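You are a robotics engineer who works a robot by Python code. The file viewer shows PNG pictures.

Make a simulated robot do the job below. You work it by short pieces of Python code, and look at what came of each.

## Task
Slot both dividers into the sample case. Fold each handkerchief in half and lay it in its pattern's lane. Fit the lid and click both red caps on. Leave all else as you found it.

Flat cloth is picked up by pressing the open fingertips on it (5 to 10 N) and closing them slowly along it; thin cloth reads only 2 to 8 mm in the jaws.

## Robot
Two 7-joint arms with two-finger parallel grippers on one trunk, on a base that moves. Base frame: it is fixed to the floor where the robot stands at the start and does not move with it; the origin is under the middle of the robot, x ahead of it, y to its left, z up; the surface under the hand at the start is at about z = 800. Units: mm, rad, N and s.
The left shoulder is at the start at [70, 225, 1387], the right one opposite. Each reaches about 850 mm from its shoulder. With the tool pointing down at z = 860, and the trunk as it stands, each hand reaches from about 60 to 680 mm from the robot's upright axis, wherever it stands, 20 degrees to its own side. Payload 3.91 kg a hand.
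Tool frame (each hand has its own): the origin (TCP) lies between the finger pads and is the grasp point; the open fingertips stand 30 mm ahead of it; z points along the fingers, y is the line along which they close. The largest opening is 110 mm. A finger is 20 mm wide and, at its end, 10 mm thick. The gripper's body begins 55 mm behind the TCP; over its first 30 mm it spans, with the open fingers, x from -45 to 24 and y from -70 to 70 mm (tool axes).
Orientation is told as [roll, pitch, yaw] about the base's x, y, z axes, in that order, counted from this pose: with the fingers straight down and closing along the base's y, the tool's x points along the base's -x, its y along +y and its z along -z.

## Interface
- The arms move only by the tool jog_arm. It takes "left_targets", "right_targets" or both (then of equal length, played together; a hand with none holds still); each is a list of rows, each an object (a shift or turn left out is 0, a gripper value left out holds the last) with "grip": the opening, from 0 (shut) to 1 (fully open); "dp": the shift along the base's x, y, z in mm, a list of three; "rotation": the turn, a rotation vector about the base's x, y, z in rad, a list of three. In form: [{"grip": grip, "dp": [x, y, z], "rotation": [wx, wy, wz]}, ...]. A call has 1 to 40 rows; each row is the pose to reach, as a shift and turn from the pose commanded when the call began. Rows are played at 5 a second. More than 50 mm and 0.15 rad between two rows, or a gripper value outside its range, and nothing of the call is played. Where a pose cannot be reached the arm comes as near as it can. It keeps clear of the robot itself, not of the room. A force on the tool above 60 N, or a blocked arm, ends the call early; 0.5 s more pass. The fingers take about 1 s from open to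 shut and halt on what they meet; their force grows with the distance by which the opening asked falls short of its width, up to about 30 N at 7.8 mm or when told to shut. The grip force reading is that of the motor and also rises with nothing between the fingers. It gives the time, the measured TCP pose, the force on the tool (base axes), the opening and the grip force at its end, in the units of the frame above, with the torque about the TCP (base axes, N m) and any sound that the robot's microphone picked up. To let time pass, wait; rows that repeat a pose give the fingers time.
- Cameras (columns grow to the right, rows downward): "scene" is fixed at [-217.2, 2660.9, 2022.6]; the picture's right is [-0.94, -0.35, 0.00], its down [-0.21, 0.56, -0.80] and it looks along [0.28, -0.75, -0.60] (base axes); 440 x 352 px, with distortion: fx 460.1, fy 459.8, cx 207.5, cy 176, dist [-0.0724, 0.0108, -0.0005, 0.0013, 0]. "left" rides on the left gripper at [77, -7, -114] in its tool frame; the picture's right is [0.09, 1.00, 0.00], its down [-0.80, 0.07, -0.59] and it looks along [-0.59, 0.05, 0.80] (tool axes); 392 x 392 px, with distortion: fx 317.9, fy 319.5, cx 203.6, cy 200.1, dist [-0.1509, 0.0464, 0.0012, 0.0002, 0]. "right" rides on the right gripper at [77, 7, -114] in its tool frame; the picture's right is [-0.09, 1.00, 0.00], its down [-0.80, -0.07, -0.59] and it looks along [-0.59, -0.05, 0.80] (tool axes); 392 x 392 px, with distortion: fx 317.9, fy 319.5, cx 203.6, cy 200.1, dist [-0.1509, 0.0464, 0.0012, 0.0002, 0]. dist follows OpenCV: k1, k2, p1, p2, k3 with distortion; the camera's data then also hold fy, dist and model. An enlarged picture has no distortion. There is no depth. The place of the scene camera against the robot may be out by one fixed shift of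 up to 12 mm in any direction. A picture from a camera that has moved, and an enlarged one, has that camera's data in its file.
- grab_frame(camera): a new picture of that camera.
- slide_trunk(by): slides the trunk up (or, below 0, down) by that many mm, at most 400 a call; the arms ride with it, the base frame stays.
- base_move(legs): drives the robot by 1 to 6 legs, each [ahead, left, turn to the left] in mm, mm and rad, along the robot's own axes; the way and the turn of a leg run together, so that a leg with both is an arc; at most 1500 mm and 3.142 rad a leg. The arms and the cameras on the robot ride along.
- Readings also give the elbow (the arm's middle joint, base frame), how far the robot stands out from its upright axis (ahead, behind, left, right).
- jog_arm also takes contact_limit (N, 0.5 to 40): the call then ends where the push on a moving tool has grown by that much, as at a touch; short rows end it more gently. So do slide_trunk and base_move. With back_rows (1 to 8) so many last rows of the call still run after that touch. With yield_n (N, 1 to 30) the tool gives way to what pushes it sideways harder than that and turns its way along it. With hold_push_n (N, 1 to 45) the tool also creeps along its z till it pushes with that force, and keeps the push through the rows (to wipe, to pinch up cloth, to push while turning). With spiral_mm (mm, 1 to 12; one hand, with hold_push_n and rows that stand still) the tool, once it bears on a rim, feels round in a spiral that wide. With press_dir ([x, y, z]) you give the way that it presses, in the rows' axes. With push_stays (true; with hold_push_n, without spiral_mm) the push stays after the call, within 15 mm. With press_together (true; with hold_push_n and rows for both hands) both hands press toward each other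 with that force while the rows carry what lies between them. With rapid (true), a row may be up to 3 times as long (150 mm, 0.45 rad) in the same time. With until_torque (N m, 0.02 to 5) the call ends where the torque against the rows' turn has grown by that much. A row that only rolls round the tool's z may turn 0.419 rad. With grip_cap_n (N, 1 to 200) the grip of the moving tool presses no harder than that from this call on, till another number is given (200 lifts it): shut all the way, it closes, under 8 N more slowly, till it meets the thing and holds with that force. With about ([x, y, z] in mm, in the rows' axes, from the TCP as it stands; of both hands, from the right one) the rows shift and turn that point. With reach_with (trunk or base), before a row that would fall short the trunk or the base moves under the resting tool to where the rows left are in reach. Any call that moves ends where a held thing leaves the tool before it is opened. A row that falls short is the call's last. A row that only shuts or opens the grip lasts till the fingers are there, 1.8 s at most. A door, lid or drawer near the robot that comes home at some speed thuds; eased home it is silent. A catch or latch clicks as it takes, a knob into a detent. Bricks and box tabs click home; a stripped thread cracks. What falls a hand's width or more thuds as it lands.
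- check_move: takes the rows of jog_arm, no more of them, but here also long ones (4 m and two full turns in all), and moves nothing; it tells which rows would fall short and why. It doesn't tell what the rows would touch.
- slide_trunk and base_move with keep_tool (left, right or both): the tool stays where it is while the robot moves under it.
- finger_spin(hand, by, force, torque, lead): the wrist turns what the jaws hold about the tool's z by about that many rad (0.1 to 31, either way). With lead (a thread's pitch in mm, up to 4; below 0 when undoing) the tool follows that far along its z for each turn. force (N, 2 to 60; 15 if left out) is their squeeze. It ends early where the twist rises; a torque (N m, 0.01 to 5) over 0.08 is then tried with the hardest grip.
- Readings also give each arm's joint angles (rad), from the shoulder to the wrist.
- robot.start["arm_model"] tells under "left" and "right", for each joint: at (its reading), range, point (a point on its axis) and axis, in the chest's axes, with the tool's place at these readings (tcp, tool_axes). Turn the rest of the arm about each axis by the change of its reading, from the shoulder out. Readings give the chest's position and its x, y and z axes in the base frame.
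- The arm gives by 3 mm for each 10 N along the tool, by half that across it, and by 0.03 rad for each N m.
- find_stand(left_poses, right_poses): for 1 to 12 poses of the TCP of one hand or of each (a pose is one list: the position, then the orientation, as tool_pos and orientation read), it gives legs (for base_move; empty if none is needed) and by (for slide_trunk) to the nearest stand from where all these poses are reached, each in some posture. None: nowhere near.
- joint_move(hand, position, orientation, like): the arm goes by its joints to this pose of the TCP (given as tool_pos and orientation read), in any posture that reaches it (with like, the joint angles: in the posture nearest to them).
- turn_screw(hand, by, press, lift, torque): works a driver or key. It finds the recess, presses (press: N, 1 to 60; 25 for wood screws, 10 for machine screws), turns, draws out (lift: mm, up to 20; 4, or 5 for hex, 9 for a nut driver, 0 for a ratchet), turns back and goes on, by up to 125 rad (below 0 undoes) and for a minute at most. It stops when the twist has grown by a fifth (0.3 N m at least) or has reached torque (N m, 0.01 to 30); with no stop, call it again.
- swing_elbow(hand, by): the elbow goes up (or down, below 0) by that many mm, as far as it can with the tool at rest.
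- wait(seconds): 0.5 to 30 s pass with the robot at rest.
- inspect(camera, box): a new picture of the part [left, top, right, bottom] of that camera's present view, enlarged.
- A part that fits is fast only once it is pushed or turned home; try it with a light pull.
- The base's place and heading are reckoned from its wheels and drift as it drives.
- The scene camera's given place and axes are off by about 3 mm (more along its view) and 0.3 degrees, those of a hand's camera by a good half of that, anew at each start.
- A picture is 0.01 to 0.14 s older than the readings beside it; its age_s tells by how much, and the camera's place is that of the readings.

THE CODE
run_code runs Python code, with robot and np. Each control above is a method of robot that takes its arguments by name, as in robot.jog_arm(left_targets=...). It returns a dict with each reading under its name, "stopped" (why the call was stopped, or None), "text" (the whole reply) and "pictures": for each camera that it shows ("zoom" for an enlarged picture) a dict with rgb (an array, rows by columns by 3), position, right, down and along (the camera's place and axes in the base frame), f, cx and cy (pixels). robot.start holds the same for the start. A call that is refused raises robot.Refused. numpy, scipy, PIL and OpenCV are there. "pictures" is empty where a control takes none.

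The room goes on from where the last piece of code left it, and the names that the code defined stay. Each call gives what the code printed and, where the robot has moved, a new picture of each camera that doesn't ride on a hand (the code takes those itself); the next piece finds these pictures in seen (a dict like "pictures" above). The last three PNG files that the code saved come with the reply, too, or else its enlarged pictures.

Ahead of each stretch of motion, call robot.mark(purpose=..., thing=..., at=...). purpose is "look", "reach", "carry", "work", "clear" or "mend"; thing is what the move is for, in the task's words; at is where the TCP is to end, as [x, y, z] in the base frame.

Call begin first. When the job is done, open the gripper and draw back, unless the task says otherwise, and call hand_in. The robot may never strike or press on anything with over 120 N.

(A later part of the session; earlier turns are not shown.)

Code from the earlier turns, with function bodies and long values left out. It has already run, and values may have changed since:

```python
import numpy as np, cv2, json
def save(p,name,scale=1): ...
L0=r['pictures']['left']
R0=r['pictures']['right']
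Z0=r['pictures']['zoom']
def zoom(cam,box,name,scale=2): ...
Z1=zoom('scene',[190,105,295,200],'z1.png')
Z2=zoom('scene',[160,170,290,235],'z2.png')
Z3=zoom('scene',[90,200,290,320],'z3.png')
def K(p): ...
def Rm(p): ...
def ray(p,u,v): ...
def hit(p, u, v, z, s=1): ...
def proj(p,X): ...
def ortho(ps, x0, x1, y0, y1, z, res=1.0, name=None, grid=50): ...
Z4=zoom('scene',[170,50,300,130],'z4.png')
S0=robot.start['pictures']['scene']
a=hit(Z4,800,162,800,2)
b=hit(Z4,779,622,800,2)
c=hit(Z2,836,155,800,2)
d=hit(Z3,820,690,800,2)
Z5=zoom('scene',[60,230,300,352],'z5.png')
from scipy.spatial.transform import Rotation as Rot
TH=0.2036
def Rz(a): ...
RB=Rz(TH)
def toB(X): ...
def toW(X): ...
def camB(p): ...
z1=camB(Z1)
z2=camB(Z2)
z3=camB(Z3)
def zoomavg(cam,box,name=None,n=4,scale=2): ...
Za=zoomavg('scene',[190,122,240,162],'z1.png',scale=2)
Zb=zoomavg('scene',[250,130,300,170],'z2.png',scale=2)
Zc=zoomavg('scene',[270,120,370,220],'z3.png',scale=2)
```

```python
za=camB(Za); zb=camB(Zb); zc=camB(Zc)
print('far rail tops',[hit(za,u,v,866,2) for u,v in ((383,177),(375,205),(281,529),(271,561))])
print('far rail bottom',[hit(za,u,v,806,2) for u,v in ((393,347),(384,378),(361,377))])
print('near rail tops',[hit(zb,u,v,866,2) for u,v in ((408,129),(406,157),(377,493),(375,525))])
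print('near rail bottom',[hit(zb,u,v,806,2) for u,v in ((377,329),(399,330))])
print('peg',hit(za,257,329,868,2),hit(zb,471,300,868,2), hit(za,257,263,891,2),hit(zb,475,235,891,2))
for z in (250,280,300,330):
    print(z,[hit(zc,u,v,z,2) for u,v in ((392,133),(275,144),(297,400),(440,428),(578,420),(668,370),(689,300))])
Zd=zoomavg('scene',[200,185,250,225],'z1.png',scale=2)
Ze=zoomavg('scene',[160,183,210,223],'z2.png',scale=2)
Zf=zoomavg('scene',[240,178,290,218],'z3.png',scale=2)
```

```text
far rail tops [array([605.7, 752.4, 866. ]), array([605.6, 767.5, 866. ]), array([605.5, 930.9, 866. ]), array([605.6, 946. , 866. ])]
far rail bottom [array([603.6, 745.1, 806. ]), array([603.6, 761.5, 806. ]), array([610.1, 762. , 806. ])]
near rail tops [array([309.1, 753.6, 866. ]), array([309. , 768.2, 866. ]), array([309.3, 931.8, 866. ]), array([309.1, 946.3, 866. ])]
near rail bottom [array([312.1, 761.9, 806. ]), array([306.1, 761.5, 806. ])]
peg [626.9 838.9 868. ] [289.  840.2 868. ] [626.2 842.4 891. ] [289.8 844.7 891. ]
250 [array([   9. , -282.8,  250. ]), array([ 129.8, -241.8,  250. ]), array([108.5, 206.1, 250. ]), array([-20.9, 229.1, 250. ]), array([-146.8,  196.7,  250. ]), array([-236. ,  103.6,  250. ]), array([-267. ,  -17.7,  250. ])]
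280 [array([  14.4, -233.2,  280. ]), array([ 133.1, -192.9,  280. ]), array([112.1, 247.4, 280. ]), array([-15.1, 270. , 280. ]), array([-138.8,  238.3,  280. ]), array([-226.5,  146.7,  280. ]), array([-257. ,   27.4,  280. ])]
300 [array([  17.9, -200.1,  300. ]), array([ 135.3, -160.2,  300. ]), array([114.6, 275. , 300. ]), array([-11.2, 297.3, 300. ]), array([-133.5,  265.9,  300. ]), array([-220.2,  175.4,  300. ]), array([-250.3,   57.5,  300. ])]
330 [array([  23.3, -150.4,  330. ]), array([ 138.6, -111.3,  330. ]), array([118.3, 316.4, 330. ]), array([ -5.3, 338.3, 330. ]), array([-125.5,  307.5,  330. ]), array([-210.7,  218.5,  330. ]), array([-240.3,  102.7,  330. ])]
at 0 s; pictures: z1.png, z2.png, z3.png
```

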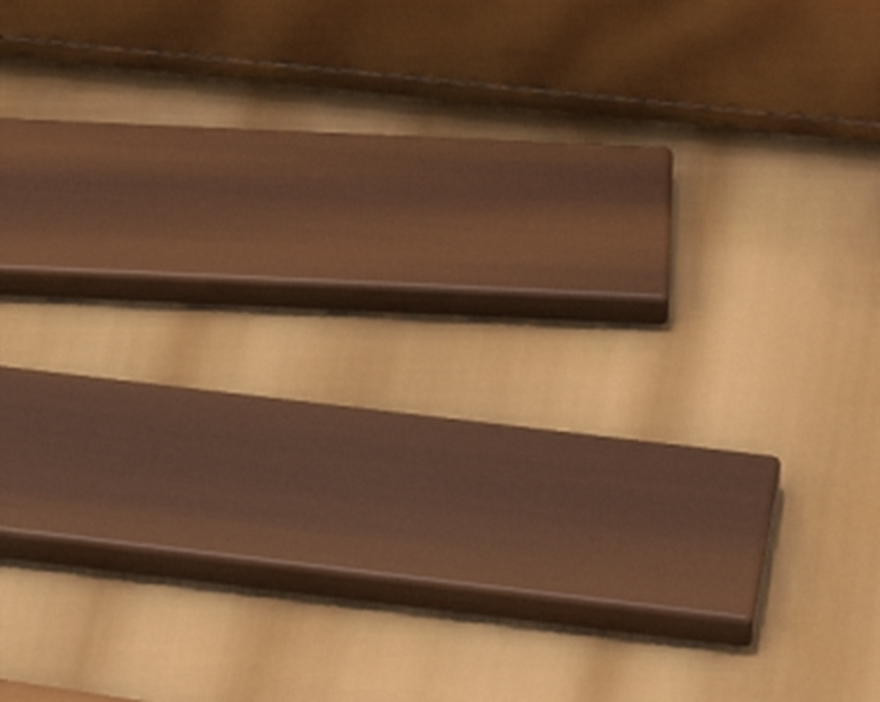

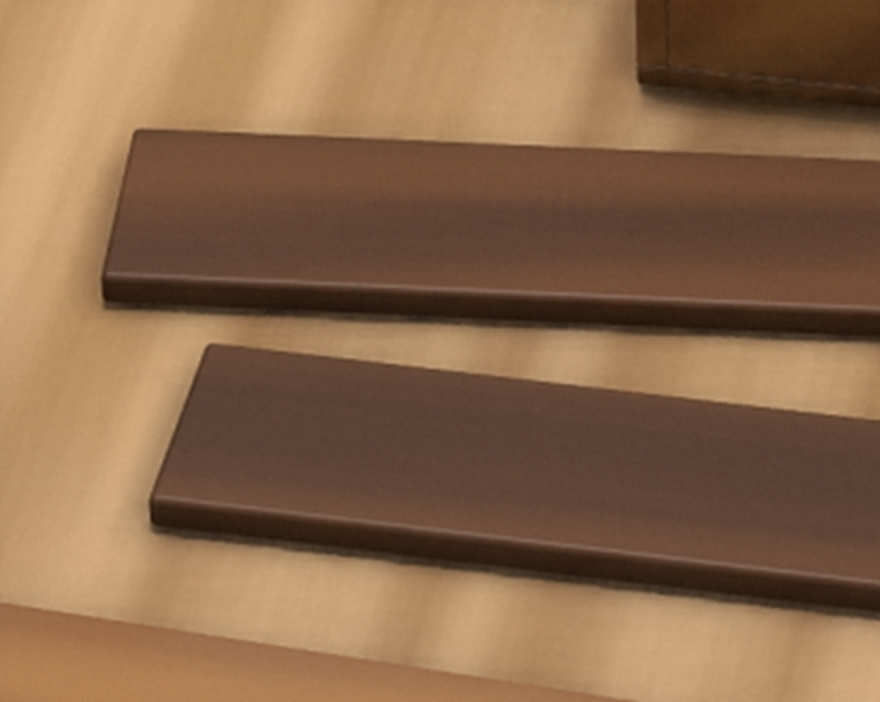

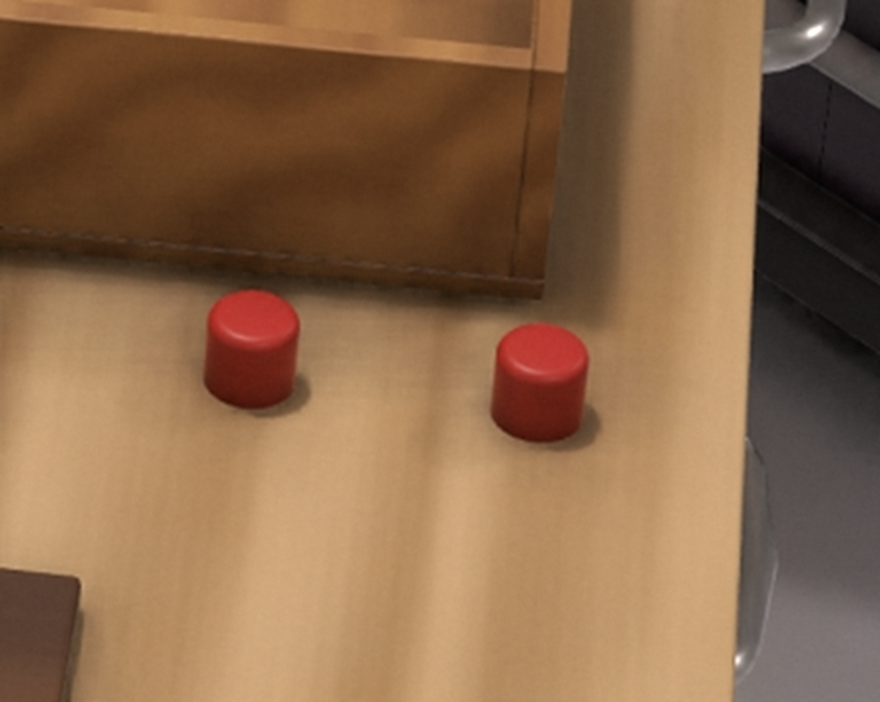

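```python
from scipy.optimize import least_squares
AM=robot.start['arm_model']
R0t=np.array([[-1,0,0],[0,1,0],[0,0,-1.]])   # tool axes as columns at zero orientation
def ori2R(o): return Rot.from_euler('xyz',o).as_matrix()@R0t
def R2ori(R): return Rot.from_matrix(R@R0t.T).as_euler('xyz')
def rv(v): return Rot.from_rotvec(v).as_matrix()
def Rx(a): return rv([a,0,0])
def Ry(a): return rv([0,a,0])
def rod(ax,a):
    x,y,z=ax; c,s=np.cos(a),np.sin(a); C=1-c
    return np.array([[c+x*x*C,x*y*C-z*s,x*z*C+y*s],[y*x*C+z*s,c+y*y*C,y*z*C-x*s],[z*x*C-y*s,z*y*C+x*s,c+z*z*C]])
_AM={h:dict(at=np.array(AM[h]['at']),P=np.array(AM[h]['point']),A=np.array([np.array(a)/np.linalg.norm(a) for a in AM[h]['axis']]),tcp=np.array(AM[h]['tcp']),T=np.array(AM[h]['tool_axes']).T,rng=np.array(AM[h]['range'])) for h in AM}
def fk(h,q):
    m=_AM[h]; R=np.eye(3); t=np.zeros(3); pts=[]; axs=[]
    for i in range(7):
        p=R@m['P'][i]+t; a=R@m['A'][i]; pts.append(p); axs.append(a)
        Q=rod(a,q[i]-m['at'][i]); R=Q@R; t=Q@(t-p)+p
    return R@m['tcp']+t, R@m['T'], np.array(pts), np.array(axs)
def ik(h,p,R,q0=None,w=3.0,margin=0.05):
    m=_AM[h]; q0=m['at'] if q0 is None else np.array(q0)
    lo,hi=m['rng'][:,0]+margin,m['rng'][:,1]-margin
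    def f(q):
        t,T,_,_=fk(h,q)
        return np.r_[t-p,300*Rot.from_matrix(T@R.T).as_rotvec(),w*(q-q0)]
    s=least_squares(f,np.clip(q0,lo+1e-3,hi-1e-3),bounds=(lo,hi))
    r=f(s.x); return s.x,np.linalg.norm(r[:3]),np.linalg.norm(r[3:6])/300
def tool(yaw=0,rx=0,ry=0): return Rz(yaw)@Rx(rx)@Ry(ry)@R0t
def test(h,p,R,stand,cz,q0=None):
    # stand: bench X,Y,heading
    C=Rz(stand[2]); o=np.array([stand[0],stand[1],cz])
    q,e,er=ik(h,C.T@(np.array(p,float)-o),C.T@R,q0)
    pts=fk(h,q)[2]@C.T+o
    return q,e,er,pts
np.set_printoptions(precision=2,suppress=True)
for st,cz in (((-60,1050,0),1240),((-60,1050,0),1300),((-50,1020,-0.1),1260)):
    print(st,cz)
    for h,p,R in (('left',(535,1171,831),tool(.089)),('left',(635,1180,831),tool(.089)),('left',(500,1268,831),tool(0)),('left',(410,1020,960),tool(0,-1.57)),('left',(410,1020,960),tool(0,-1.0)),('right',(458,995,1000),tool(0,.57)),('right',(458,995,1000),tool(0)),('right',(458,755,870),tool(0)),('right',(458,933,870),tool(0))):
        q,e,er,pts=test(h,p,R,st,cz); print(h,p,q,round(e,1),round(er,3),pts[3].round())
```

```text
(-60, 1050, 0) 1240
left (535, 1171, 831) [ 0.57 -0.11 -0.24  1.1   0.38 -1.69 -0.03] 0.1 0.0 [ 185. 1237. 1001.]
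left (635, 1180, 831) [ 1.15 -0.14 -0.05  0.14  0.02 -1.28  0.22] 8.0 0.016 [ 287. 1231. 1139.]
left (500, 1268, 831) [ 0.41  0.02 -0.09  1.35  0.28 -1.76 -0.2 ] 0.0 0.0 [ 145. 1277.  974.]
left (410, 1020, 960) [-0.02 -0.35 -0.5   2.19  1.42 -1.96 -0.65] 101.3 0.648 [  20. 1162.  962.]
left (410, 1020, 960) [ 0.17 -0.35 -0.38  1.85  1.42 -1.96 -0.83] 27.1 0.26 [  72. 1164.  969.]
right (458, 995, 1000) [ 0.38 -0.35 -0.09  1.71  0.57 -1.96 -0.29] 30.2 0.123 [129. 929. 986.]
right (458, 995, 1000) [ 0.46 -0.17 -0.32  1.61  0.   -1.96  0.36] 45.5 0.143 [155. 880. 985.]
right (458, 755, 870) [ 0.3   0.03  0.17  1.6  -0.08 -1.91 -0.1 ] 0.0 0.0 [116. 812. 960.]
right (458, 933, 870) [ 0.32 -0.08 -0.22  1.57 -0.02 -1.9   0.25] 0.0 0.0 [120. 852. 963.]
(-60, 1050, 0) 1300
left (535, 1171, 831) [ 0.58 -0.15 -0.18  0.91  0.4  -1.5  -0.08] 0.1 0.0 [ 186. 1225. 1064.]
left (635, 1180, 831) [ 1.07 -0.13 -0.07  0.13  0.01 -1.16  0.23] 24.7 0.047 [ 278. 1233. 1177.]
left (500, 1268, 831) [ 0.4  -0.02 -0.06  1.19  0.32 -1.6  -0.26] 0.1 0.0 [ 143. 1267. 1032.]
left (410, 1020, 960) [-0.04 -0.35 -0.43  2.07  1.42 -1.96 -0.79] 103.0 0.706 [  16. 1163. 1021.]
left (410, 1020, 960) [ 0.16 -0.35 -0.31  1.74  1.42 -1.96 -0.96] 30.1 0.268 [  70. 1165. 1028.]
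right (458, 995, 1000) [ 0.36 -0.35 -0.04  1.62  0.63 -1.96 -0.43] 9.8 0.04 [ 125.  928. 1044.]
right (458, 995, 1000) [ 0.42 -0.15 -0.33  1.57  0.   -1.96  0.36] 18.3 0.056 [ 144.  876. 1038.]
right (458, 755, 870) [ 0.27  0.03  0.19  1.48 -0.15 -1.75 -0.04] 0.0 0.0 [ 105.  812. 1016.]
right (458, 933, 870) [ 0.28 -0.07 -0.21  1.45 -0.05 -1.74  0.28] 0.0 0.0 [ 110.  850. 1019.]
(-50, 1020, -0.1) 1260
left (535, 1171, 831) [ 0.43 -0.   -0.12  1.26  0.38 -1.7  -0.08] 0.1 0.0 [ 183. 1218.  997.]
left (635, 1180, 831) [ 0.89 -0.03  0.02  0.54  0.26 -1.43 -0.05] 0.3 0.001 [ 283. 1203. 1088.]
left (500, 1268, 831) [ 0.29  0.07  0.08  1.45  0.29 -1.75 -0.28] 0.0 0.0 [ 145. 1250.  980.]
left (410, 1020, 960) [-0.06 -0.35 -0.36  2.23  1.42 -1.96 -0.72] 93.3 0.656 [  31. 1126.  981.]
left (410, 1020, 960) [ 0.09 -0.35 -0.21  1.91  1.36 -1.96 -0.9 ] 25.0 0.248 [  74. 1125.  983.]
right (458, 995, 1000) [ 0.4  -0.35 -0.31  1.59  0.85 -1.96 -0.44] 16.7 0.097 [ 132.  884. 1011.]
right (458, 995, 1000) [ 0.51 -0.27 -0.45  1.47  0.   -1.96  0.42] 30.3 0.085 [ 159.  861. 1019.]
right (458, 755, 870) [ 0.32 -0.03  0.01  1.52 -0.11 -1.85  0.  ] 0.0 0.0 [108. 785. 982.]
right (458, 933, 870) [ 0.36 -0.15 -0.36  1.43 -0.04 -1.82  0.33] 0.0 0.0 [120. 829. 990.]
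at 0 s; pictures: none, as the robot has not moved
```

```python
def jac(h,q):
    t,T,P,A=fk(h,q)
    J=np.vstack([np.cross(A,t-P).T,300*A.T]); return t,T,J,P
def ikf(h,p,R,q0,fix=None,it=60,margin=0.03):
    m=_AM[h]; lo,hi=m['rng'][:,0]+margin,m['rng'][:,1]-margin; q=np.clip(np.array(q0,float),lo,hi)
    for _ in range(it):
        t,T,J,P=jac(h,q); e=np.r_[p-t,300*Rot.from_matrix(R@T.T).as_rotvec()]
        if np.linalg.norm(e)<0.2: break
        free=np.ones(7,bool)
        if fix is not None: free[fix]=False
        for _2 in range(3):
            Jf=J*free; dq=Jf.T@np.linalg.solve(Jf@Jf.T+100*np.eye(6),e)
            bad=((q<=lo+1e-6)&(dq<0))|((q>=hi-1e-6)&(dq>0))
            if not (bad&free).any(): break
            free&=~bad
        s=np.abs(dq).max(); dq*=min(1,0.3/max(s,1e-9)); q=np.clip(q+dq,lo,hi)
    t,T,P,A=fk(h,q); return q,np.linalg.norm(np.r_[p-t,300*Rot.from_matrix(R@T.T).as_rotvec()])
def scan(h,p,R,stand,cz,j2s=(-.3,0,.3,.6,.9,1.2,1.5)):
    C=Rz(stand[2]); o=np.array([stand[0],stand[1],cz]); out=[]
    sg=1 if h=='left' else -1
    for j2 in j2s:
        best=None
        for j3,j5,j6 in ((0,0,-1.5),(-.6,.5,-1),(-.6,-.5,-1),(-1,1,-.5),(0,0,0),(-.5,-1,0)):
            q,e=ikf(h,C.T@(np.array(p,float)-o),C.T@R,[.3,j2,j3,1.4,j5,j6,0],fix=1)
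            if e<1: best=q;break
        if best is not None: out.append((best,fk(h,best)[2]@C.T+o))
    return out
def show(h,p,R,st,cz,**k):
    print(h,p,st,cz)
    for q,pts in scan(h,p,R,st,cz,**k): print('   ',q,pts[3].round())
st=(-60,1050,0)
for cz in (1300,):
    show('left',(410,1020,960),tool(0,-1.57),st,cz)
    show('left',(410,1020,960),tool(0,-1.0),st,cz)
    show('left',(410,1020,960),tool(0,-.785),st,cz)
    show('right',(458,995,1000),tool(0,.785),st,cz)
    show('right',(458,995,1000),tool(0,.57),st,cz)
    show('right',(458,995,980),tool(0,0),st,cz)
```

```text
left (410, 1020, 960) (-60, 1050, 0) 1300
    [ 0.41  0.3  -0.48  1.19 -1.23  0.45  1.61] [ 138. 1354. 1042.]
    [ 0.65  0.6  -1.15  1.37 -0.49  0.78  2.11] [ 170. 1428. 1101.]
left (410, 1020, 960) (-60, 1050, 0) 1300
    [ 0.46  0.3  -0.46  1.48 -1.35 -0.19  1.93] [ 153. 1354. 1050.]
    [ 0.76  0.6  -1.04  1.57 -0.92  0.15  2.19] [ 192. 1429. 1122.]
left (410, 1020, 960) (-60, 1050, 0) 1300
    [ 0.57  0.3  -0.56  1.51 -1.41 -0.36  2.09] [ 178. 1352. 1066.]
    [ 1.    0.6  -1.28  1.62 -0.93  0.06  2.38] [ 228. 1427. 1167.]
right (458, 995, 1000) (-60, 1050, 0) 1300
    [ 0.88  0.6  -0.84  1.46 -1.31  0.05  2.15] [ 213.  667. 1147.]
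right (458, 995, 1000) (-60, 1050, 0) 1300
    [ 1.1   0.6  -1.11  1.49 -1.31  0.01  2.32] [ 241.  669. 1191.]
right (458, 995, 980) (-60, 1050, 0) 1300
at 0 s; pictures: none, as the robot has not moved
```

```python
from scipy.spatial.transform import Slerp
def follow(h,poses,stand,cz,q0=None,n=12,verbose=True):
    C=Rz(stand[2]); o=np.array([stand[0],stand[1],cz]); q=_AM[h]['at'].copy() if q0 is None else np.array(q0)
    p,R,_,_=fk(h,q); p=C@p+o; R=C@R; worst=0
    for (p1,R1) in poses:
        p1=np.array(p1,float); S=Slerp([0,1],Rot.from_matrix([R,R1])); w=0
        for t in np.linspace(0,1,n+1)[1:]:
            q,e=ikf(h,C.T@(p+(p1-p)*t-o),C.T@S(t).as_matrix(),q); w=max(w,e)
        p,R=p1,R1; worst=max(worst,w)
        if verbose: print(h,p1.round(),q,'err',round(w,1),(fk(h,q)[2][3]@C.T+o).round())
    return q,worst
def handover(c,yaw,pitch,off=-45,depth=42):
    Rh=Rz(yaw)@Ry(-pitch); Rd=Rh@Rx(-np.pi/2); c=np.array(c,float)
    return (c+Rd@[off,0,27.5],Rd@R0t),(c+Rh@[0,0,29+30-depth],Rh@R0t),Rh
st=(-60,1030,0)
for cz,c,yaw,pit in ((1330,(460,1070,965),.7,.3),(1330,(480,1060,965),.6,.3),(1330,(440,1080,965),.8,.3)):
    Lp,Rp,Rh=handover(c,yaw,pit)
    follow('left',[((537,1171,900),tool(.089)),((537,1171,831),tool(.089)),((520,1171,910),tool(.089)),Lp,(Lp[0]-70*Lp[1][:,2],Lp[1]),((504,1268,900),tool(0)),((504,1268,831),tool(0))],st,cz)
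    follow('right',[((380,850,1030),tool(0,0,-.3)),(Rp[0]+Rh@[0,0,60],Rp[1]),Rp,((458,755,930),tool(0)),((458,755,852),tool(0))],st,cz)
    print()
```

```text
left [ 537. 1171.  900.] [ 0.56 -0.09 -0.18  1.06  0.29 -1.63  0.  ] err 0.0 [ 183. 1222. 1089.]
left [ 537. 1171.  831.] [ 0.59 -0.13 -0.12  0.82  0.25 -1.42  0.01] err 0.1 [ 188. 1214. 1094.]
left [ 520. 1171.  910.] [ 0.5  -0.07 -0.21  1.18  0.31 -1.69  0.  ] err 0.2 [ 167. 1227. 1078.]
left [ 409. 1063.  952.] [-0.11 -0.37  0.48  1.5  -1.32 -0.2   0.88] err 0.1 [  -5. 1154. 1047.]
left [ 364. 1117.  952.] [-0.21 -0.29  0.55  1.62 -1.44 -0.1   0.97] err 0.1 [ -36. 1178. 1043.]
left [ 504. 1268.  900.] [ 1.03  0.51 -1.1   0.95 -1.43 -0.48  1.87] err 0.1 [ 245. 1384. 1201.]
left [ 504. 1268.  831.] [ 0.98  0.42 -1.16  0.75 -1.24 -0.45  1.71] err 0.1 [ 245. 1360. 1180.]
right [ 380.  850. 1030.] [-0.03  0.06 -0.17  2.19  0.02 -1.86  0.16] err 0.0 [  19.  788. 1030.]
right [ 443. 1055. 1039.] [ 0.29 -0.25 -0.39  1.73 -0.15 -1.8  -0.13] err 0.0 [ 107.  886. 1059.]
right [ 456. 1067.  981.] [ 0.28 -0.22 -0.41  1.58 -0.15 -1.64 -0.11] err 0.0 [ 105.  878. 1056.]
right [458. 755. 930.] [ 0.27  0.03  0.11  1.56 -0.01 -1.83 -0.1 ] err 0.0 [ 107.  793. 1047.]
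right [458. 755. 852.] [ 0.24  0.03  0.11  1.37 -0.01 -1.62 -0.1 ] err 0.1 [  99.  794. 1044.]

left [ 537. 1171.  900.] [ 0.56 -0.09 -0.18  1.06  0.29 -1.63  0.  ] err 0.0 [ 183. 1222. 1089.]
left [ 537. 1171.  831.] [ 0.59 -0.13 -0.12  0.82  0.25 -1.42  0.01] err 0.1 [ 188. 1214. 1094.]
left [ 520. 1171.  910.] [ 0.5  -0.07 -0.21  1.18  0.31 -1.69  0.  ] err 0.2 [ 167. 1227. 1078.]
left [ 429. 1058.  952.] [ 0.05 -0.36  0.57  1.36 -1.44 -0.3   0.88] err 0.1 [  38. 1159. 1047.]
left [ 389. 1116.  952.] [-0.1  -0.16  0.47  1.5  -1.44 -0.07  1.02] err 0.2 [  -6. 1214. 1033.]
left [ 504. 1268.  900.] [ 1.03  0.51 -1.09  0.95 -1.44 -0.48  1.87] err 0.2 [ 244. 1384. 1200.]
left [ 504. 1268.  831.] [ 0.97  0.42 -1.15  0.75 -1.24 -0.46  1.71] err 0.1 [ 244. 1360. 1179.]
right [ 380.  850. 1030.] [-0.03  0.06 -0.17  2.19  0.02 -1.86  0.16] err 0.0 [  19.  788. 1030.]
right [ 461. 1047. 1039.] [ 0.34 -0.23 -0.39  1.68 -0.12 -1.78 -0.05] err 0.0 [ 121.  880. 1062.]
right [ 476. 1057.  981.] [ 0.33 -0.21 -0.4   1.53 -0.12 -1.62 -0.04] err 0.0 [ 120.  873. 1060.]
right [458. 755. 930.] [ 0.27  0.03  0.11  1.56 -0.03 -1.83 -0.09] err 0.0 [ 107.  794. 1047.]
right [458. 755. 852.] [ 0.24  0.03  0.11  1.37 -0.03 -1.62 -0.09] err 0.1 [  99.  793. 1044.]

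left [ 537. 1171.  900.] [ 0.56 -0.09 -0.18  1.06  0.29 -1.63  0.  ] err 0.0 [ 183. 1222. 1089.]
left [ 537. 1171.  831.] [ 0.59 -0.13 -0.12  0.82  0.25 -1.42  0.01] err 0.1 [ 188. 1214. 1094.]
left [ 520. 1171.  910.] [ 0.5  -0.07 -0.21  1.18  0.31 -1.69  0.  ] err 0.2 [ 167. 1227. 1078.]
left [ 390. 1068.  952.] [-0.26 -0.37  0.39  1.63 -1.19 -0.1   0.88] err 0.2 [ -47. 1152. 1053.]
left [ 340. 1117.  952.] [-0.37 -0.32  0.48  1.74 -1.31 -0.01  0.95] err 0.1 [ -80. 1169. 1056.]
left [ 504. 1268.  900.] [ 1.03  0.51 -1.1   0.95 -1.43 -0.48  1.87] err 0.1 [ 245. 1384. 1201.]
left [ 504. 1268.  831.] [ 0.98  0.42 -1.16  0.75 -1.24 -0.45  1.71] err 0.1 [ 245. 1360. 1180.]
right [ 380.  850. 1030.] [-0.03  0.06 -0.17  2.19  0.02 -1.86  0.16] err 0.0 [  19.  788. 1030.]
right [ 424. 1064. 1039.] [ 0.24 -0.27 -0.4   1.77 -0.17 -1.82 -0.2 ] err 0.0 [  93.  892. 1056.]
right [ 436. 1076.  981.] [ 0.23 -0.24 -0.42  1.62 -0.17 -1.65 -0.18] err 0.0 [  91.  882. 1052.]
right [458. 755. 930.] [ 0.27  0.03  0.1   1.56  0.   -1.83 -0.11] err 0.0 [ 107.  793. 1047.]
right [458. 755. 852.] [ 0.24  0.03  0.1   1.37  0.   -1.62 -0.11] err 0.1 [  99.  794. 1044.]
at 0 s; pictures: none, as the robot has not moved
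```

```python
S={'r':robot.start}
def upd(r):
    if 'left_tool_pos' in r: S['r']=r
    return r
def cur(h):
    r=S['r']; return toB(r[h+'_tool_pos']), RB.T@ori2R(r[h+'_orientation'])
def stand():
    x,y,a=S['r']['robot x, y, heading']; b=toB([x,y,0]); return np.array([b[0],b[1],a-TH])
def rpy(R): return Rot.from_matrix(R@R0t.T).as_euler('xyz')
def rep(r=None,hands=('left','right')):
    r=r or S['r']
    print('t',r.get('time_s'),'stopped:',r.get('stopped'),'stand',np.round(stand(),3).tolist(),'chest z',r['chest position'][2])
    for h in hands:
        p,R=cur(h); print(' ',h,p.round(1).tolist(),np.round(rpy(R),3).tolist(),'gap',r[h+'_finger_gap'],'gf',r[h+'_grip_force'],'F',toB(r[h+'_ft_force']).round(1).tolist(),'T',toB(r[h+'_wrist_torque']).round(2).tolist(),'q',np.round(r[h+'_joint angles'],2).tolist())
    known=('time_s','left_','right_','trunk travel','robot x','stands out','chest ')
    for l in r['text'].split('\n'):
        if not l.startswith(known): print('  >',l)
def mark(purpose,thing,atB): robot.mark(purpose=purpose,thing=thing,at=[float(v) for v in np.round(toW(atB),1)])
def legs_to(targets):
    s=stand(); out=[]
    for t in targets:
        t=np.array(t,float); da=t[2]-s[2]; d=Rz(-(s[2]+da/2))@[t[0]-s[0],t[1]-s[1],0]
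        k=1 if abs(da)<1e-6 else (da/2)/np.sin(da/2)
        out.append([float(d[0]*k),float(d[1]*k),float(da)]); s=t
    return out
def drive(targets,**k):
    r=upd(robot.base_move(legs=legs_to(targets),**k)); return r
def dense(start,wps,blend=25,n=40):
    # start,(p,R,grip); returns dense lists with rounded corners
    W=[start]+list(wps); P=np.array([w[0] for w in W],float); G=np.array([w[2] for w in W],float)
    Rs=Rot.from_matrix([w[1] for w in W]); m=len(W)-1; SL=Slerp(np.arange(m+1),Rs)
    u=np.linspace(0,m,m*n+1)
    def lin(u):
        return np.stack([np.interp(u,np.arange(m+1),P[:,k]) for k in range(3)],-1)
    p=lin(u)
    for i in range(1,m):
        la=np.linalg.norm(P[i]-P[i-1]); lb=np.linalg.norm(P[i+1]-P[i])
        b=blend[i-1] if hasattr(blend,'__len__') else blend
        if la<1e-6 or lb<1e-6 or b<=0: continue
        fa=min(.5,b/la); fb=min(.5,b/lb); k=(u>i-fa)&(u<i+fb)
        t=np.where(u[k]<=i,.5*(u[k]-(i-fa))/fa,.5+.5*(u[k]-i)/fb)[:,None]
        p[k]=(1-t)**2*lin(np.array([i-fa]))+2*t*(1-t)*P[i]+t*t*lin(np.array([i+fb]))
    return p,SL(u),np.interp(u,np.arange(m+1),G)
GR={'left':1.0,'right':1.0}
def plan(paths,v=40,w=0.12,blend=25,lock=False,N=None,ease=(1.5,2.0)):
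    D={}
    for h,wps in paths.items():
        p0,R0=cur(h); g=GR[h]; W=[]; R=R0
        for x in wps:
            if len(x)>1 and x[1] is not None: R=x[1]
            if len(x)>2 and x[2] is not None: g=x[2]
            W.append((np.array(x[0],float),R,g))
        p,Rs,G=dense((p0,R0,GR[h]),W,blend)
        ds=np.maximum(np.linalg.norm(np.diff(p,axis=0),axis=1)/v,(Rs[1:]*Rs[:-1].inv()).magnitude()/w)
        ds=np.maximum(ds,np.abs(np.diff(G))/0.25)+1e-6
        D[h]=[p,Rs,G,ds]
    if lock:
        mx=np.max([D[h][3] for h in D],0)
        for h in D: D[h][3]=mx
    tot=max(D[h][3].sum() for h in D)
    if N is None: N=int(np.ceil(tot+(ease[0]+ease[1])/2))
    tt=np.linspace(0,N,N*50+1); vel=np.minimum(1,np.minimum(tt/max(ease[0],1e-6),(N-tt)/max(ease[1],1e-6))); ss=np.cumsum(vel); ss=(ss/ss[-1])[50::50]
    out={}
    for h,(p,Rs,G,ds) in D.items():
        c=np.r_[0,np.cumsum(ds)]; c/=c[-1]; SL=Slerp(c,Rs); s=np.clip(ss,0,1)
        out[h]=[(np.array([np.interp(x,c,p[:,k]) for k in range(3)]),SL(x).as_matrix(),float(np.interp(x,c,G))) for x in s]
    return out
def rows_of(pl):
    kw={}
    for h,L in pl.items():
        p0,R0=cur(h)
        kw[h+'_targets']=[{'grip':float(np.clip(g,0,1)),'dp':[float(x) for x in toW(p-p0)],'rotation':[float(x) for x in RB@Rot.from_matrix(R@R0.T).as_rotvec()]} for p,R,g in L]
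    return kw
def check(pl):
    r=robot.check_move(**rows_of(pl)); print(len(next(iter(pl.values()))),'rows:',r['text']); return r
def play(pl,**k):
    r=upd(robot.jog_arm(**rows_of(pl),**k))
    for h in pl: GR[h]=pl[h][-1][2]
    return r
def go(paths,jog={},**k): return play(plan(paths,**k),**jog)
def pic(cam,name=None,n=1,scale=2):
    ps=[robot.grab_frame(camera=cam)['pictures'][cam] for _ in range(n)]
    p=dict(ps[-1]); p['rgb']=np.clip(np.mean([q['rgb'].astype(float) for q in ps],0)+.5,0,255).astype(np.uint8)
    if name: save(p,name,scale)
    return camB(p)
print(stand(),legs_to([(-62,250,0),(-62,1050,0)]))
mark('reach','divider',(270,1441,962))
r=drive([(-62,250,0),(-62,1050,0)]); rep()
Lp=pic('left','l.png'); Rp=pic('right','r.png')
```

```text
[-0.9   3.05 -0.2 ] [[-85.78308066902301, 239.95897612314067, 0.2016], [0.0, 800.0, 0.0]]
t 6.4 stopped: None stand [-63.978, 1055.13, 0.004] chest z 1386.7
  left [265.4, 1446.0, 962.3] [0.0, 0.002, 0.004] gap 110.0 gf 0.0 F [-1.7, 0.2, 0.0] T [-0.09, -0.31, -0.09] q [-0.22, -0.07, 0.48, 2.03, 0.19, -1.8, -0.67]
  right [311.6, 1044.5, 999.9] [-0.002, 0.002, 0.004] gap 110.0 gf 0.0 F [-1.7, 1.9, -2.2] T [-0.32, -0.34, 0.08] q [0.03, 0.0, -0.63, 1.9, 0.05, -1.92, 0.59]
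at 6 s; pictures: scene, l.png, r.png
```

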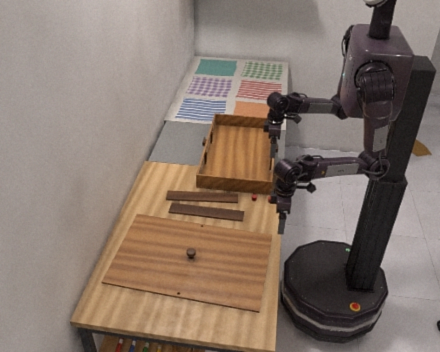

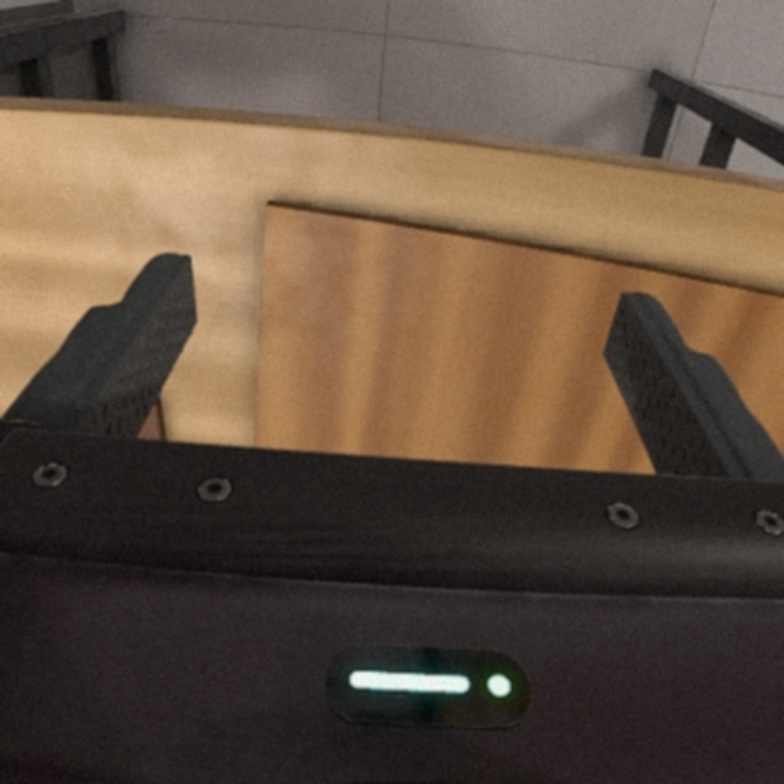

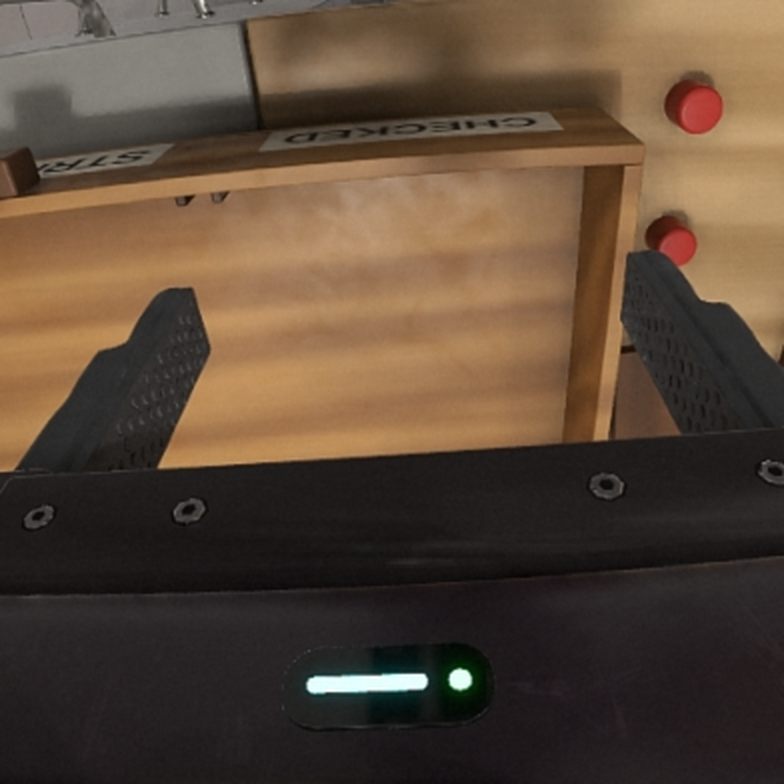

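```python
def zb_(cam,box,name=None,n=3,scale=2): return camB(zoomavg(cam,box,name,n,scale))
print('case corner',hit(Rp,644,145,868,2),'caps',hit(Rp,697,109,820,2),hit(Rp,674,245,820,2))
print('rails',hit(Rp,182,201,862,2),hit(Rp,219,198,862,2))
print('lid corner',hit(Lp,267,206,806,2))
print('table joint',hit(Rp,247,25,800,2),hit(Rp,258,125,800,2))
A1=zb_('right',[70,70,135,135],'z1.png')
A2=zb_('right',[290,30,370,110],'z2.png')
A3=zb_('scene',[170,50,300,130],'z3.png')
CL0=A3
```

```text
case corner [ 300.03 1137.31  868.  ] caps [ 297.65 1177.05  820.  ] [ 363.61 1174.87  820.  ]
rails [309.05 951.96 862.  ] [309.59 967.79 862.  ]
lid corner [ 287.62 1387.59  806.  ]
table joint [250.41 977.93 800.  ] [294.83 974.4  800.  ]
at 6 s; pictures: z1.png, z2.png, z3.png
```

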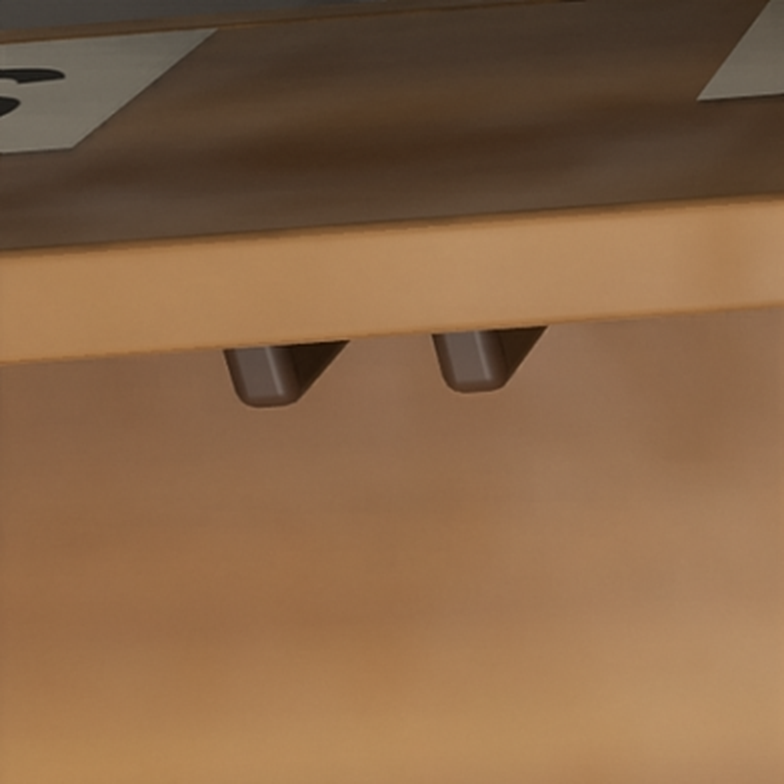

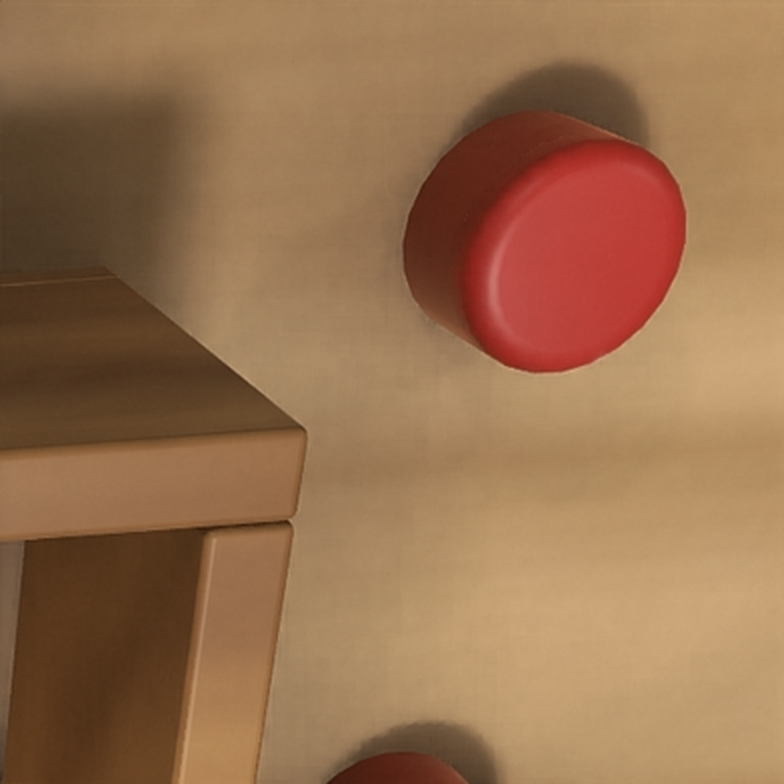

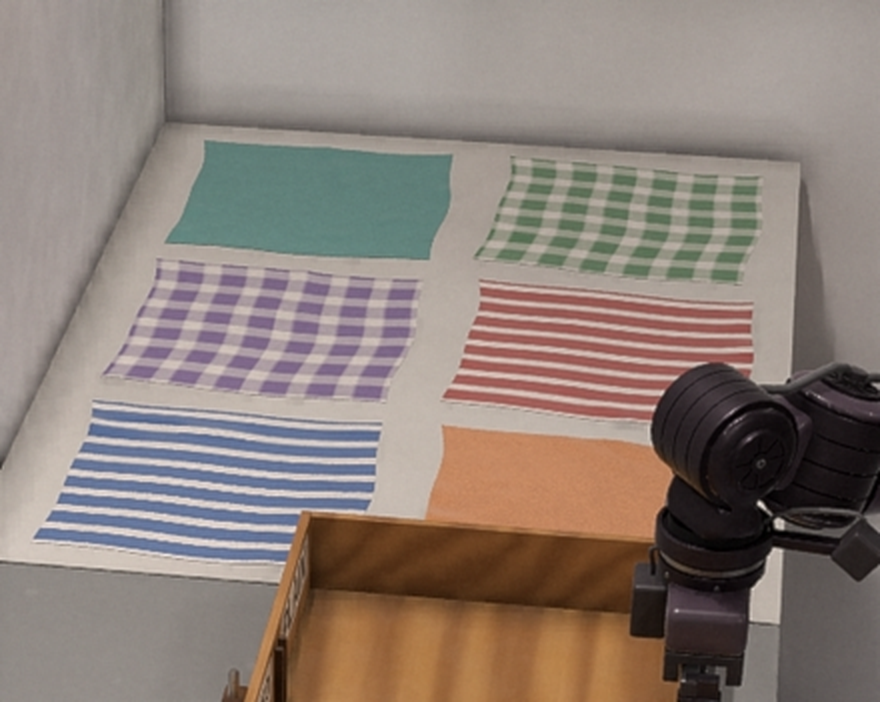

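```python
l0=camB(L0); r0=camB(R0); z4=camB(Z4)
print('orange corner',hit(l0,403,420,801,2),hit(z4,443,426,801,2))
print('red corner',hit(l0,319,435,801,2),hit(z4,444,399,801,2))
print('green corner',hit(r0,564,413,801,2),hit(z4,475,258,801,2), hit(r0,13,108,801,2),hit(z4,763,177,801,2))
V1=Rp; V1a=A1; V1b=A2
mark('reach','divider',(455,1235,930))
r=upd(robot.slide_trunk(by=-60)); rep()
pl=plan({'left':[((455,1235,930),tool(.06),.66)],'right':[((440,950,1000),tool(0,0,-.3),.45)]})
c=check(pl)
```

```text
orange corner [541.83 299.05 801.  ] [538.35 281.86 801.  ]
red corner [546.92 250.98 801.  ] [542.95 231.63 801.  ]
green corner [548.3  -38.44 801.  ] [545.51 -61.71 801.  ] [ 285.93 -263.13  801.  ] [ 283.09 -296.48  801.  ]
t 7.8 stopped: None stand [-63.978, 1055.13, 0.004] chest z 1327.2
  left [265.3, 1446.6, 902.2] [-0.002, 0.002, 0.004] gap 110.0 gf 0.1 F [-1.5, 0.6, 1.7] T [-0.08, -0.18, -0.04] q [-0.22, -0.07, 0.48, 2.02, 0.19, -1.8, -0.67]
  right [311.8, 1045.7, 940.6] [-0.002, 0.002, 0.006] gap 110.0 gf 0.0 F [-0.1, 0.2, -1.9] T [-0.03, -0.08, 0.1] q [0.03, 0.0, -0.63, 1.9, 0.05, -1.92, 0.59]
9 rows: left hand would fall short: row 2, 3, 4, 5, 6, 7, 8, 9 (row 2: the arm would meet the robot's body; short by 11.0 mm and 0.0 rad; another posture of the arm reaches the last pose; with reach_with the robot looks for a place from which the rows are in reach)
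at 8 s; pictures: scene
```

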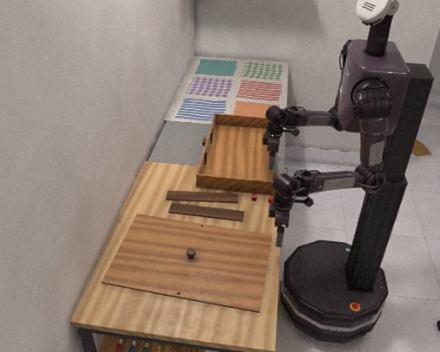

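```python
for wp in ([((455,1235,930),tool(.06),.66)],
           [((400,1440,915),tool(.02),.9),((455,1235,930),tool(.06),.66)],
           [((440,1380,915),tool(.02),.9),((455,1235,915),tool(.06),.66)],
           [((455,1235,902),tool(.06),.66)],
           [((455,1235,930),tool(.06,0,-.15),.66)]):
    c=check(plan({'left':wp},blend=80))
print(c.keys())
```

```text
9 rows: left hand would fall short: row 2, 3, 4, 5, 6, 7, 8, 9 (row 2: the arm would meet the robot's body; short by 11.0 mm and 0.0 rad; another posture of the arm reaches the last pose; with reach_with the robot looks for a place from which the rows are in reach)
11 rows: left hand would fall short: row 5, 6, 7, 8, 9, 10, 11 (row 5: the arm would meet the robot's body; short by 35.0 mm and 0.0 rad; another posture of the arm reaches the last pose; with reach_with the robot looks for a place from which the rows are in reach)
10 rows: left hand would fall short: row 3, 4, 5, 6, 7, 8, 9, 10 (row 3: the arm would meet the robot's body; short by 10.0 mm and 0.0 rad; another posture of the arm reaches the last pose; with reach_with the robot looks for a place from which the rows are in reach)
9 rows: left hand would fall short: row 3, 4, 5, 6, 7, 8, 9 (row 3: the arm would meet the robot's body; short by 39.0 mm and 0.0 rad; another posture of the arm reaches the last pose; with reach_with the robot looks for a place from which the rows are in reach)
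9 rows: left hand would fall short: row 3, 4, 5, 6, 7, 8, 9 (row 3: the arm would meet the robot's body; short by 33.0 mm and 0.017 rad; another posture of the arm reaches the last pose; with reach_with the robot looks for a place from which the rows are in reach)
dict_keys(['stopped', 'text', 'left hand would fall short', 'pictures'])
at 8 s; pictures: scene
```

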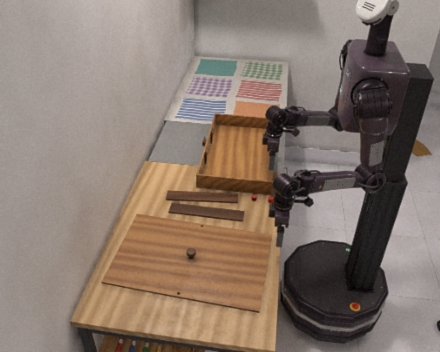

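```python
def chk(paths,**k):
    pl=plan(paths,**k); r=robot.check_move(**rows_of(pl)); t=r['text']
    import re
    m=re.search(r'\(row (\d+)',t); 
    at=''
    if m:
        i=int(m.group(1))-1; at={h:pl[h][i][0].round().tolist() for h in pl}
    print(len(next(iter(pl.values()))),t[:230],at); return pl
p0=cur('left')[0]
for d in ((200,0,0),(0,-200,0),(0,100,0),(0,0,60),(200,-60,0),(250,-120,0)):
    print(d,end=' '); chk({'left':[(p0+d,tool(0))]},v=15)
for yw in (-.5,.5):
    print(yw,end=' '); chk({'left':[((455,1235,930),tool(yw))]},v=15)
q=S['r']['left_joint angles']
follow('left',[(p0+np.array([190,-211,28])*t,tool(0)) for t in (.1,.2,.4,.6,1)],stand(),1327,q)
```

```text
(200, 0, 0) 16 every row is in reach 
(0, -200, 0) 16 left hand would fall short: row 5, 6, 7, 8, 9, 10, 11, 12, 13, 14, 15, 16 (row 5: the arm would meet the robot's body; short by 7.0 mm and 0.0 rad; another posture of the arm reaches the last pose; with reach_with the robot looks  {'left': [265.0, 1387.0, 902.0]}
(0, 100, 0) 9 every row is in reach 
(0, 0, 60) 6 left hand would fall short: row 4, 5, 6 (row 4: the arm would meet the robot's body; short by 7.0 mm and 0.0 rad; another posture of the arm reaches the last pose; with reach_with the robot looks for a place from which the rows ar {'left': [265.0, 1447.0, 948.0]}
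(200, -60, 0) 16 every row is in reach 
(250, -120, 0) 21 left hand would fall short: row 7, 8, 9, 10, 11, 12, 13, 14, 15, 16, 17, 18, 19, 20, 21 (row 7: the arm would meet the robot's body; short by 5.0 mm and 0.0 rad; another posture of the arm reaches the last pose; with reach_with th {'left': [347.0, 1408.0, 902.0]}
-0.5 21 left hand would fall short: row 10, 11, 12, 13, 14, 15, 16, 17, 18, 19, 20, 21 (row 10: the arm would meet the robot's body; short by 7.0 mm and 0.017 rad; another posture of the arm reaches the last pose; with reach_with the robo {'left': [357.0, 1345.0, 916.0]}
0.5 21 left hand would fall short: row 3, 4, 5, 6, 7, 8, 9, 10, 11, 12, 13, 14, 15, 16, 17, 18, 19, 20, 21 (row 3: the arm would meet the robot's body; short by 7.0 mm and 0.017 rad; another posture of the arm reaches the last pose; with {'left': [288.0, 1422.0, 905.0]}
left [ 284. 1426.  905.] [-0.19 -0.03  0.4   2.    0.19 -1.81 -0.59] err 0.0 [ -37. 1278. 1029.]
left [ 303. 1404.  908.] [-0.17 -0.    0.31  1.98  0.2  -1.82 -0.51] err 0.0 [ -28. 1285. 1029.]
left [ 341. 1362.  913.] [-0.09  0.04  0.16  1.91  0.21 -1.84 -0.36] err 0.0 [  -3. 1296. 1027.]
left [ 379. 1320.  919.] [ 0.02  0.06  0.02  1.82  0.23 -1.86 -0.24] err 0.0 [  30. 1299. 1029.]
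left [ 455. 1236.  930.] [ 0.29  0.01 -0.18  1.55  0.25 -1.84 -0.07] err 0.2 [ 107. 1280. 1046.]
at 8 s; pictures: scene
```

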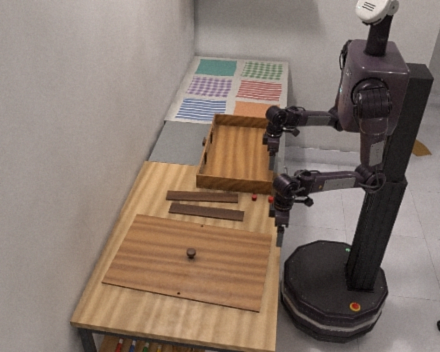

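```python
import re
def probe(h,wps,v=8,w=.03):
    # last segment finely sampled; earlier waypoints as long rows
    p0,R0=cur(h); L=[(np.array(p,float),R,1.) for p,R in wps[:-1]]
    pa,Ra=wps[-2]; pb,Rb=wps[-1]; SL=Slerp([0,1],Rot.from_matrix([Ra,Rb]))
    for t in np.linspace(0,1,31)[1:]: L.append((np.array(pa)+(np.array(pb)-np.array(pa))*t,SL(t).as_matrix(),1.))
    t=robot.check_move(**rows_of({h:L}))['text']; m=re.search(r'\(row (\d+): ([^;]*)',t)
    i=int(m.group(1))-2 if m else len(L)-1
    q,e=follow(h,[(x[0],x[1]) for x in L[:max(i,0)+1]],stand(),S['r']['chest position'][2],S['r'][h+'_joint angles'],n=3,verbose=False)
    print(i,m.group(2) if m else 'ok',L[i][0].round(),q)
for yw in (-.4,-.2,0,.15,.3,.45,.6,.8,1.0,1.3):
    probe('left',[((450,1446,850),tool(0)),((450,1446,850),tool(yw)),((450,1446,1030),tool(yw))])
```

```text
27 joint 6 at its end (1 is at the shoulder) [ 450. 1446. 1006.] [ 0.39  0.16  0.29  1.57  0.09 -1.98 -0.81]
26 the arm would meet the robot's body [ 450. 1446. 1000.] [ 0.39  0.14  0.32  1.57 -0.   -1.98 -0.56]
18 the arm would meet the robot's body [ 450. 1446.  952.] [ 0.34  0.16  0.26  1.49  0.2  -1.87 -0.49]
13 the arm would meet the robot's body [ 450. 1446.  922.] [ 0.33  0.15  0.25  1.43  0.27 -1.79 -0.4 ]
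9 the arm would meet the robot's body [ 450. 1446.  898.] [ 0.32  0.14  0.24  1.37  0.35 -1.73 -0.32]
7 the arm would meet the robot's body [ 450. 1446.  886.] [ 0.33  0.14  0.23  1.33  0.42 -1.7  -0.23]
6 the arm would meet the robot's body [ 450. 1446.  880.] [ 0.34  0.13  0.22  1.31  0.49 -1.68 -0.14]
6 the arm would meet the robot's body [ 450. 1446.  880.] [ 0.35  0.14  0.2   1.29  0.59 -1.68 -0.02]
5 the arm would meet the robot's body [ 450. 1446.  874.] [ 0.36  0.13  0.19  1.26  0.69 -1.66  0.09]
27 joint 6 at its end (1 is at the shoulder) [ 450. 1446. 1006.] [ 0.39  0.16  0.29  1.57  0.09 -1.98  0.89]
at 8 s; pictures: scene
```

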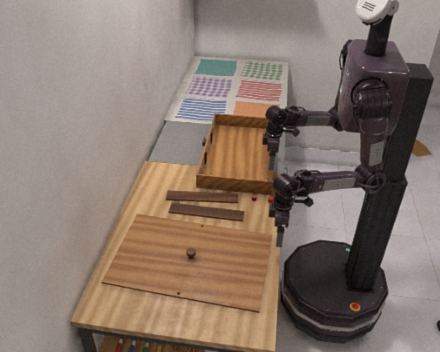

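```python
def okplan(pl):
    t=robot.check_move(**rows_of(pl))['text']
    if 'every row is in reach' in t and 'short' not in t: return True
    m=re.search(r'\(row (\d+)',t); print('NOT OK',len(next(iter(pl.values()))),t[:420],{h:pl[h][int(m.group(1))-1][0].round().tolist() for h in pl} if m else ''); return False
def sgo(paths,jog={},**k):
    pl=plan(paths,**k)
    if not okplan(pl): raise RuntimeError('path not clear')
    return play(pl,**jog)
pl=plan({'left':[((380,1390,902),tool(0,0,-.2),.9),((465,1235,915),tool(.06,0,-.25),.66)],'right':[((440,950,1000),tool(0,0,-.4),.45)]},blend=70)
if okplan(pl):
    mark('reach','divider',(465,1235,915)); play(pl); rep()
    V2L=pic('left','l.png',3); V2R=pic('right','r.png',3)
```

```text
t 11.1 stopped: None stand [-63.978, 1055.13, 0.004] chest z 1327.1
  left [464.5, 1234.2, 915.0] [0.003, -0.251, 0.06] gap 74.0 gf 0.0 F [-1.3, 2.0, 2.2] T [-0.33, -0.19, 0.0] q [0.15, 0.04, -0.24, 1.68, 0.37, -1.57, -0.07]
  right [438.7, 949.4, 1000.5] [-0.0, -0.398, -0.003] gap 48.4 gf 0.0 F [0.7, 0.6, -3.9] T [-0.03, -0.27, -0.14] q [0.13, 0.12, -0.4, 1.96, 0.0, -1.67, 0.42]
  > left joints allow a turn about the tool's z of: [4.363, -4.014]
  > right joints allow a turn about the tool's z of: [3.491, -0.175]
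at 11 s; pictures: scene, l.png, r.png
```

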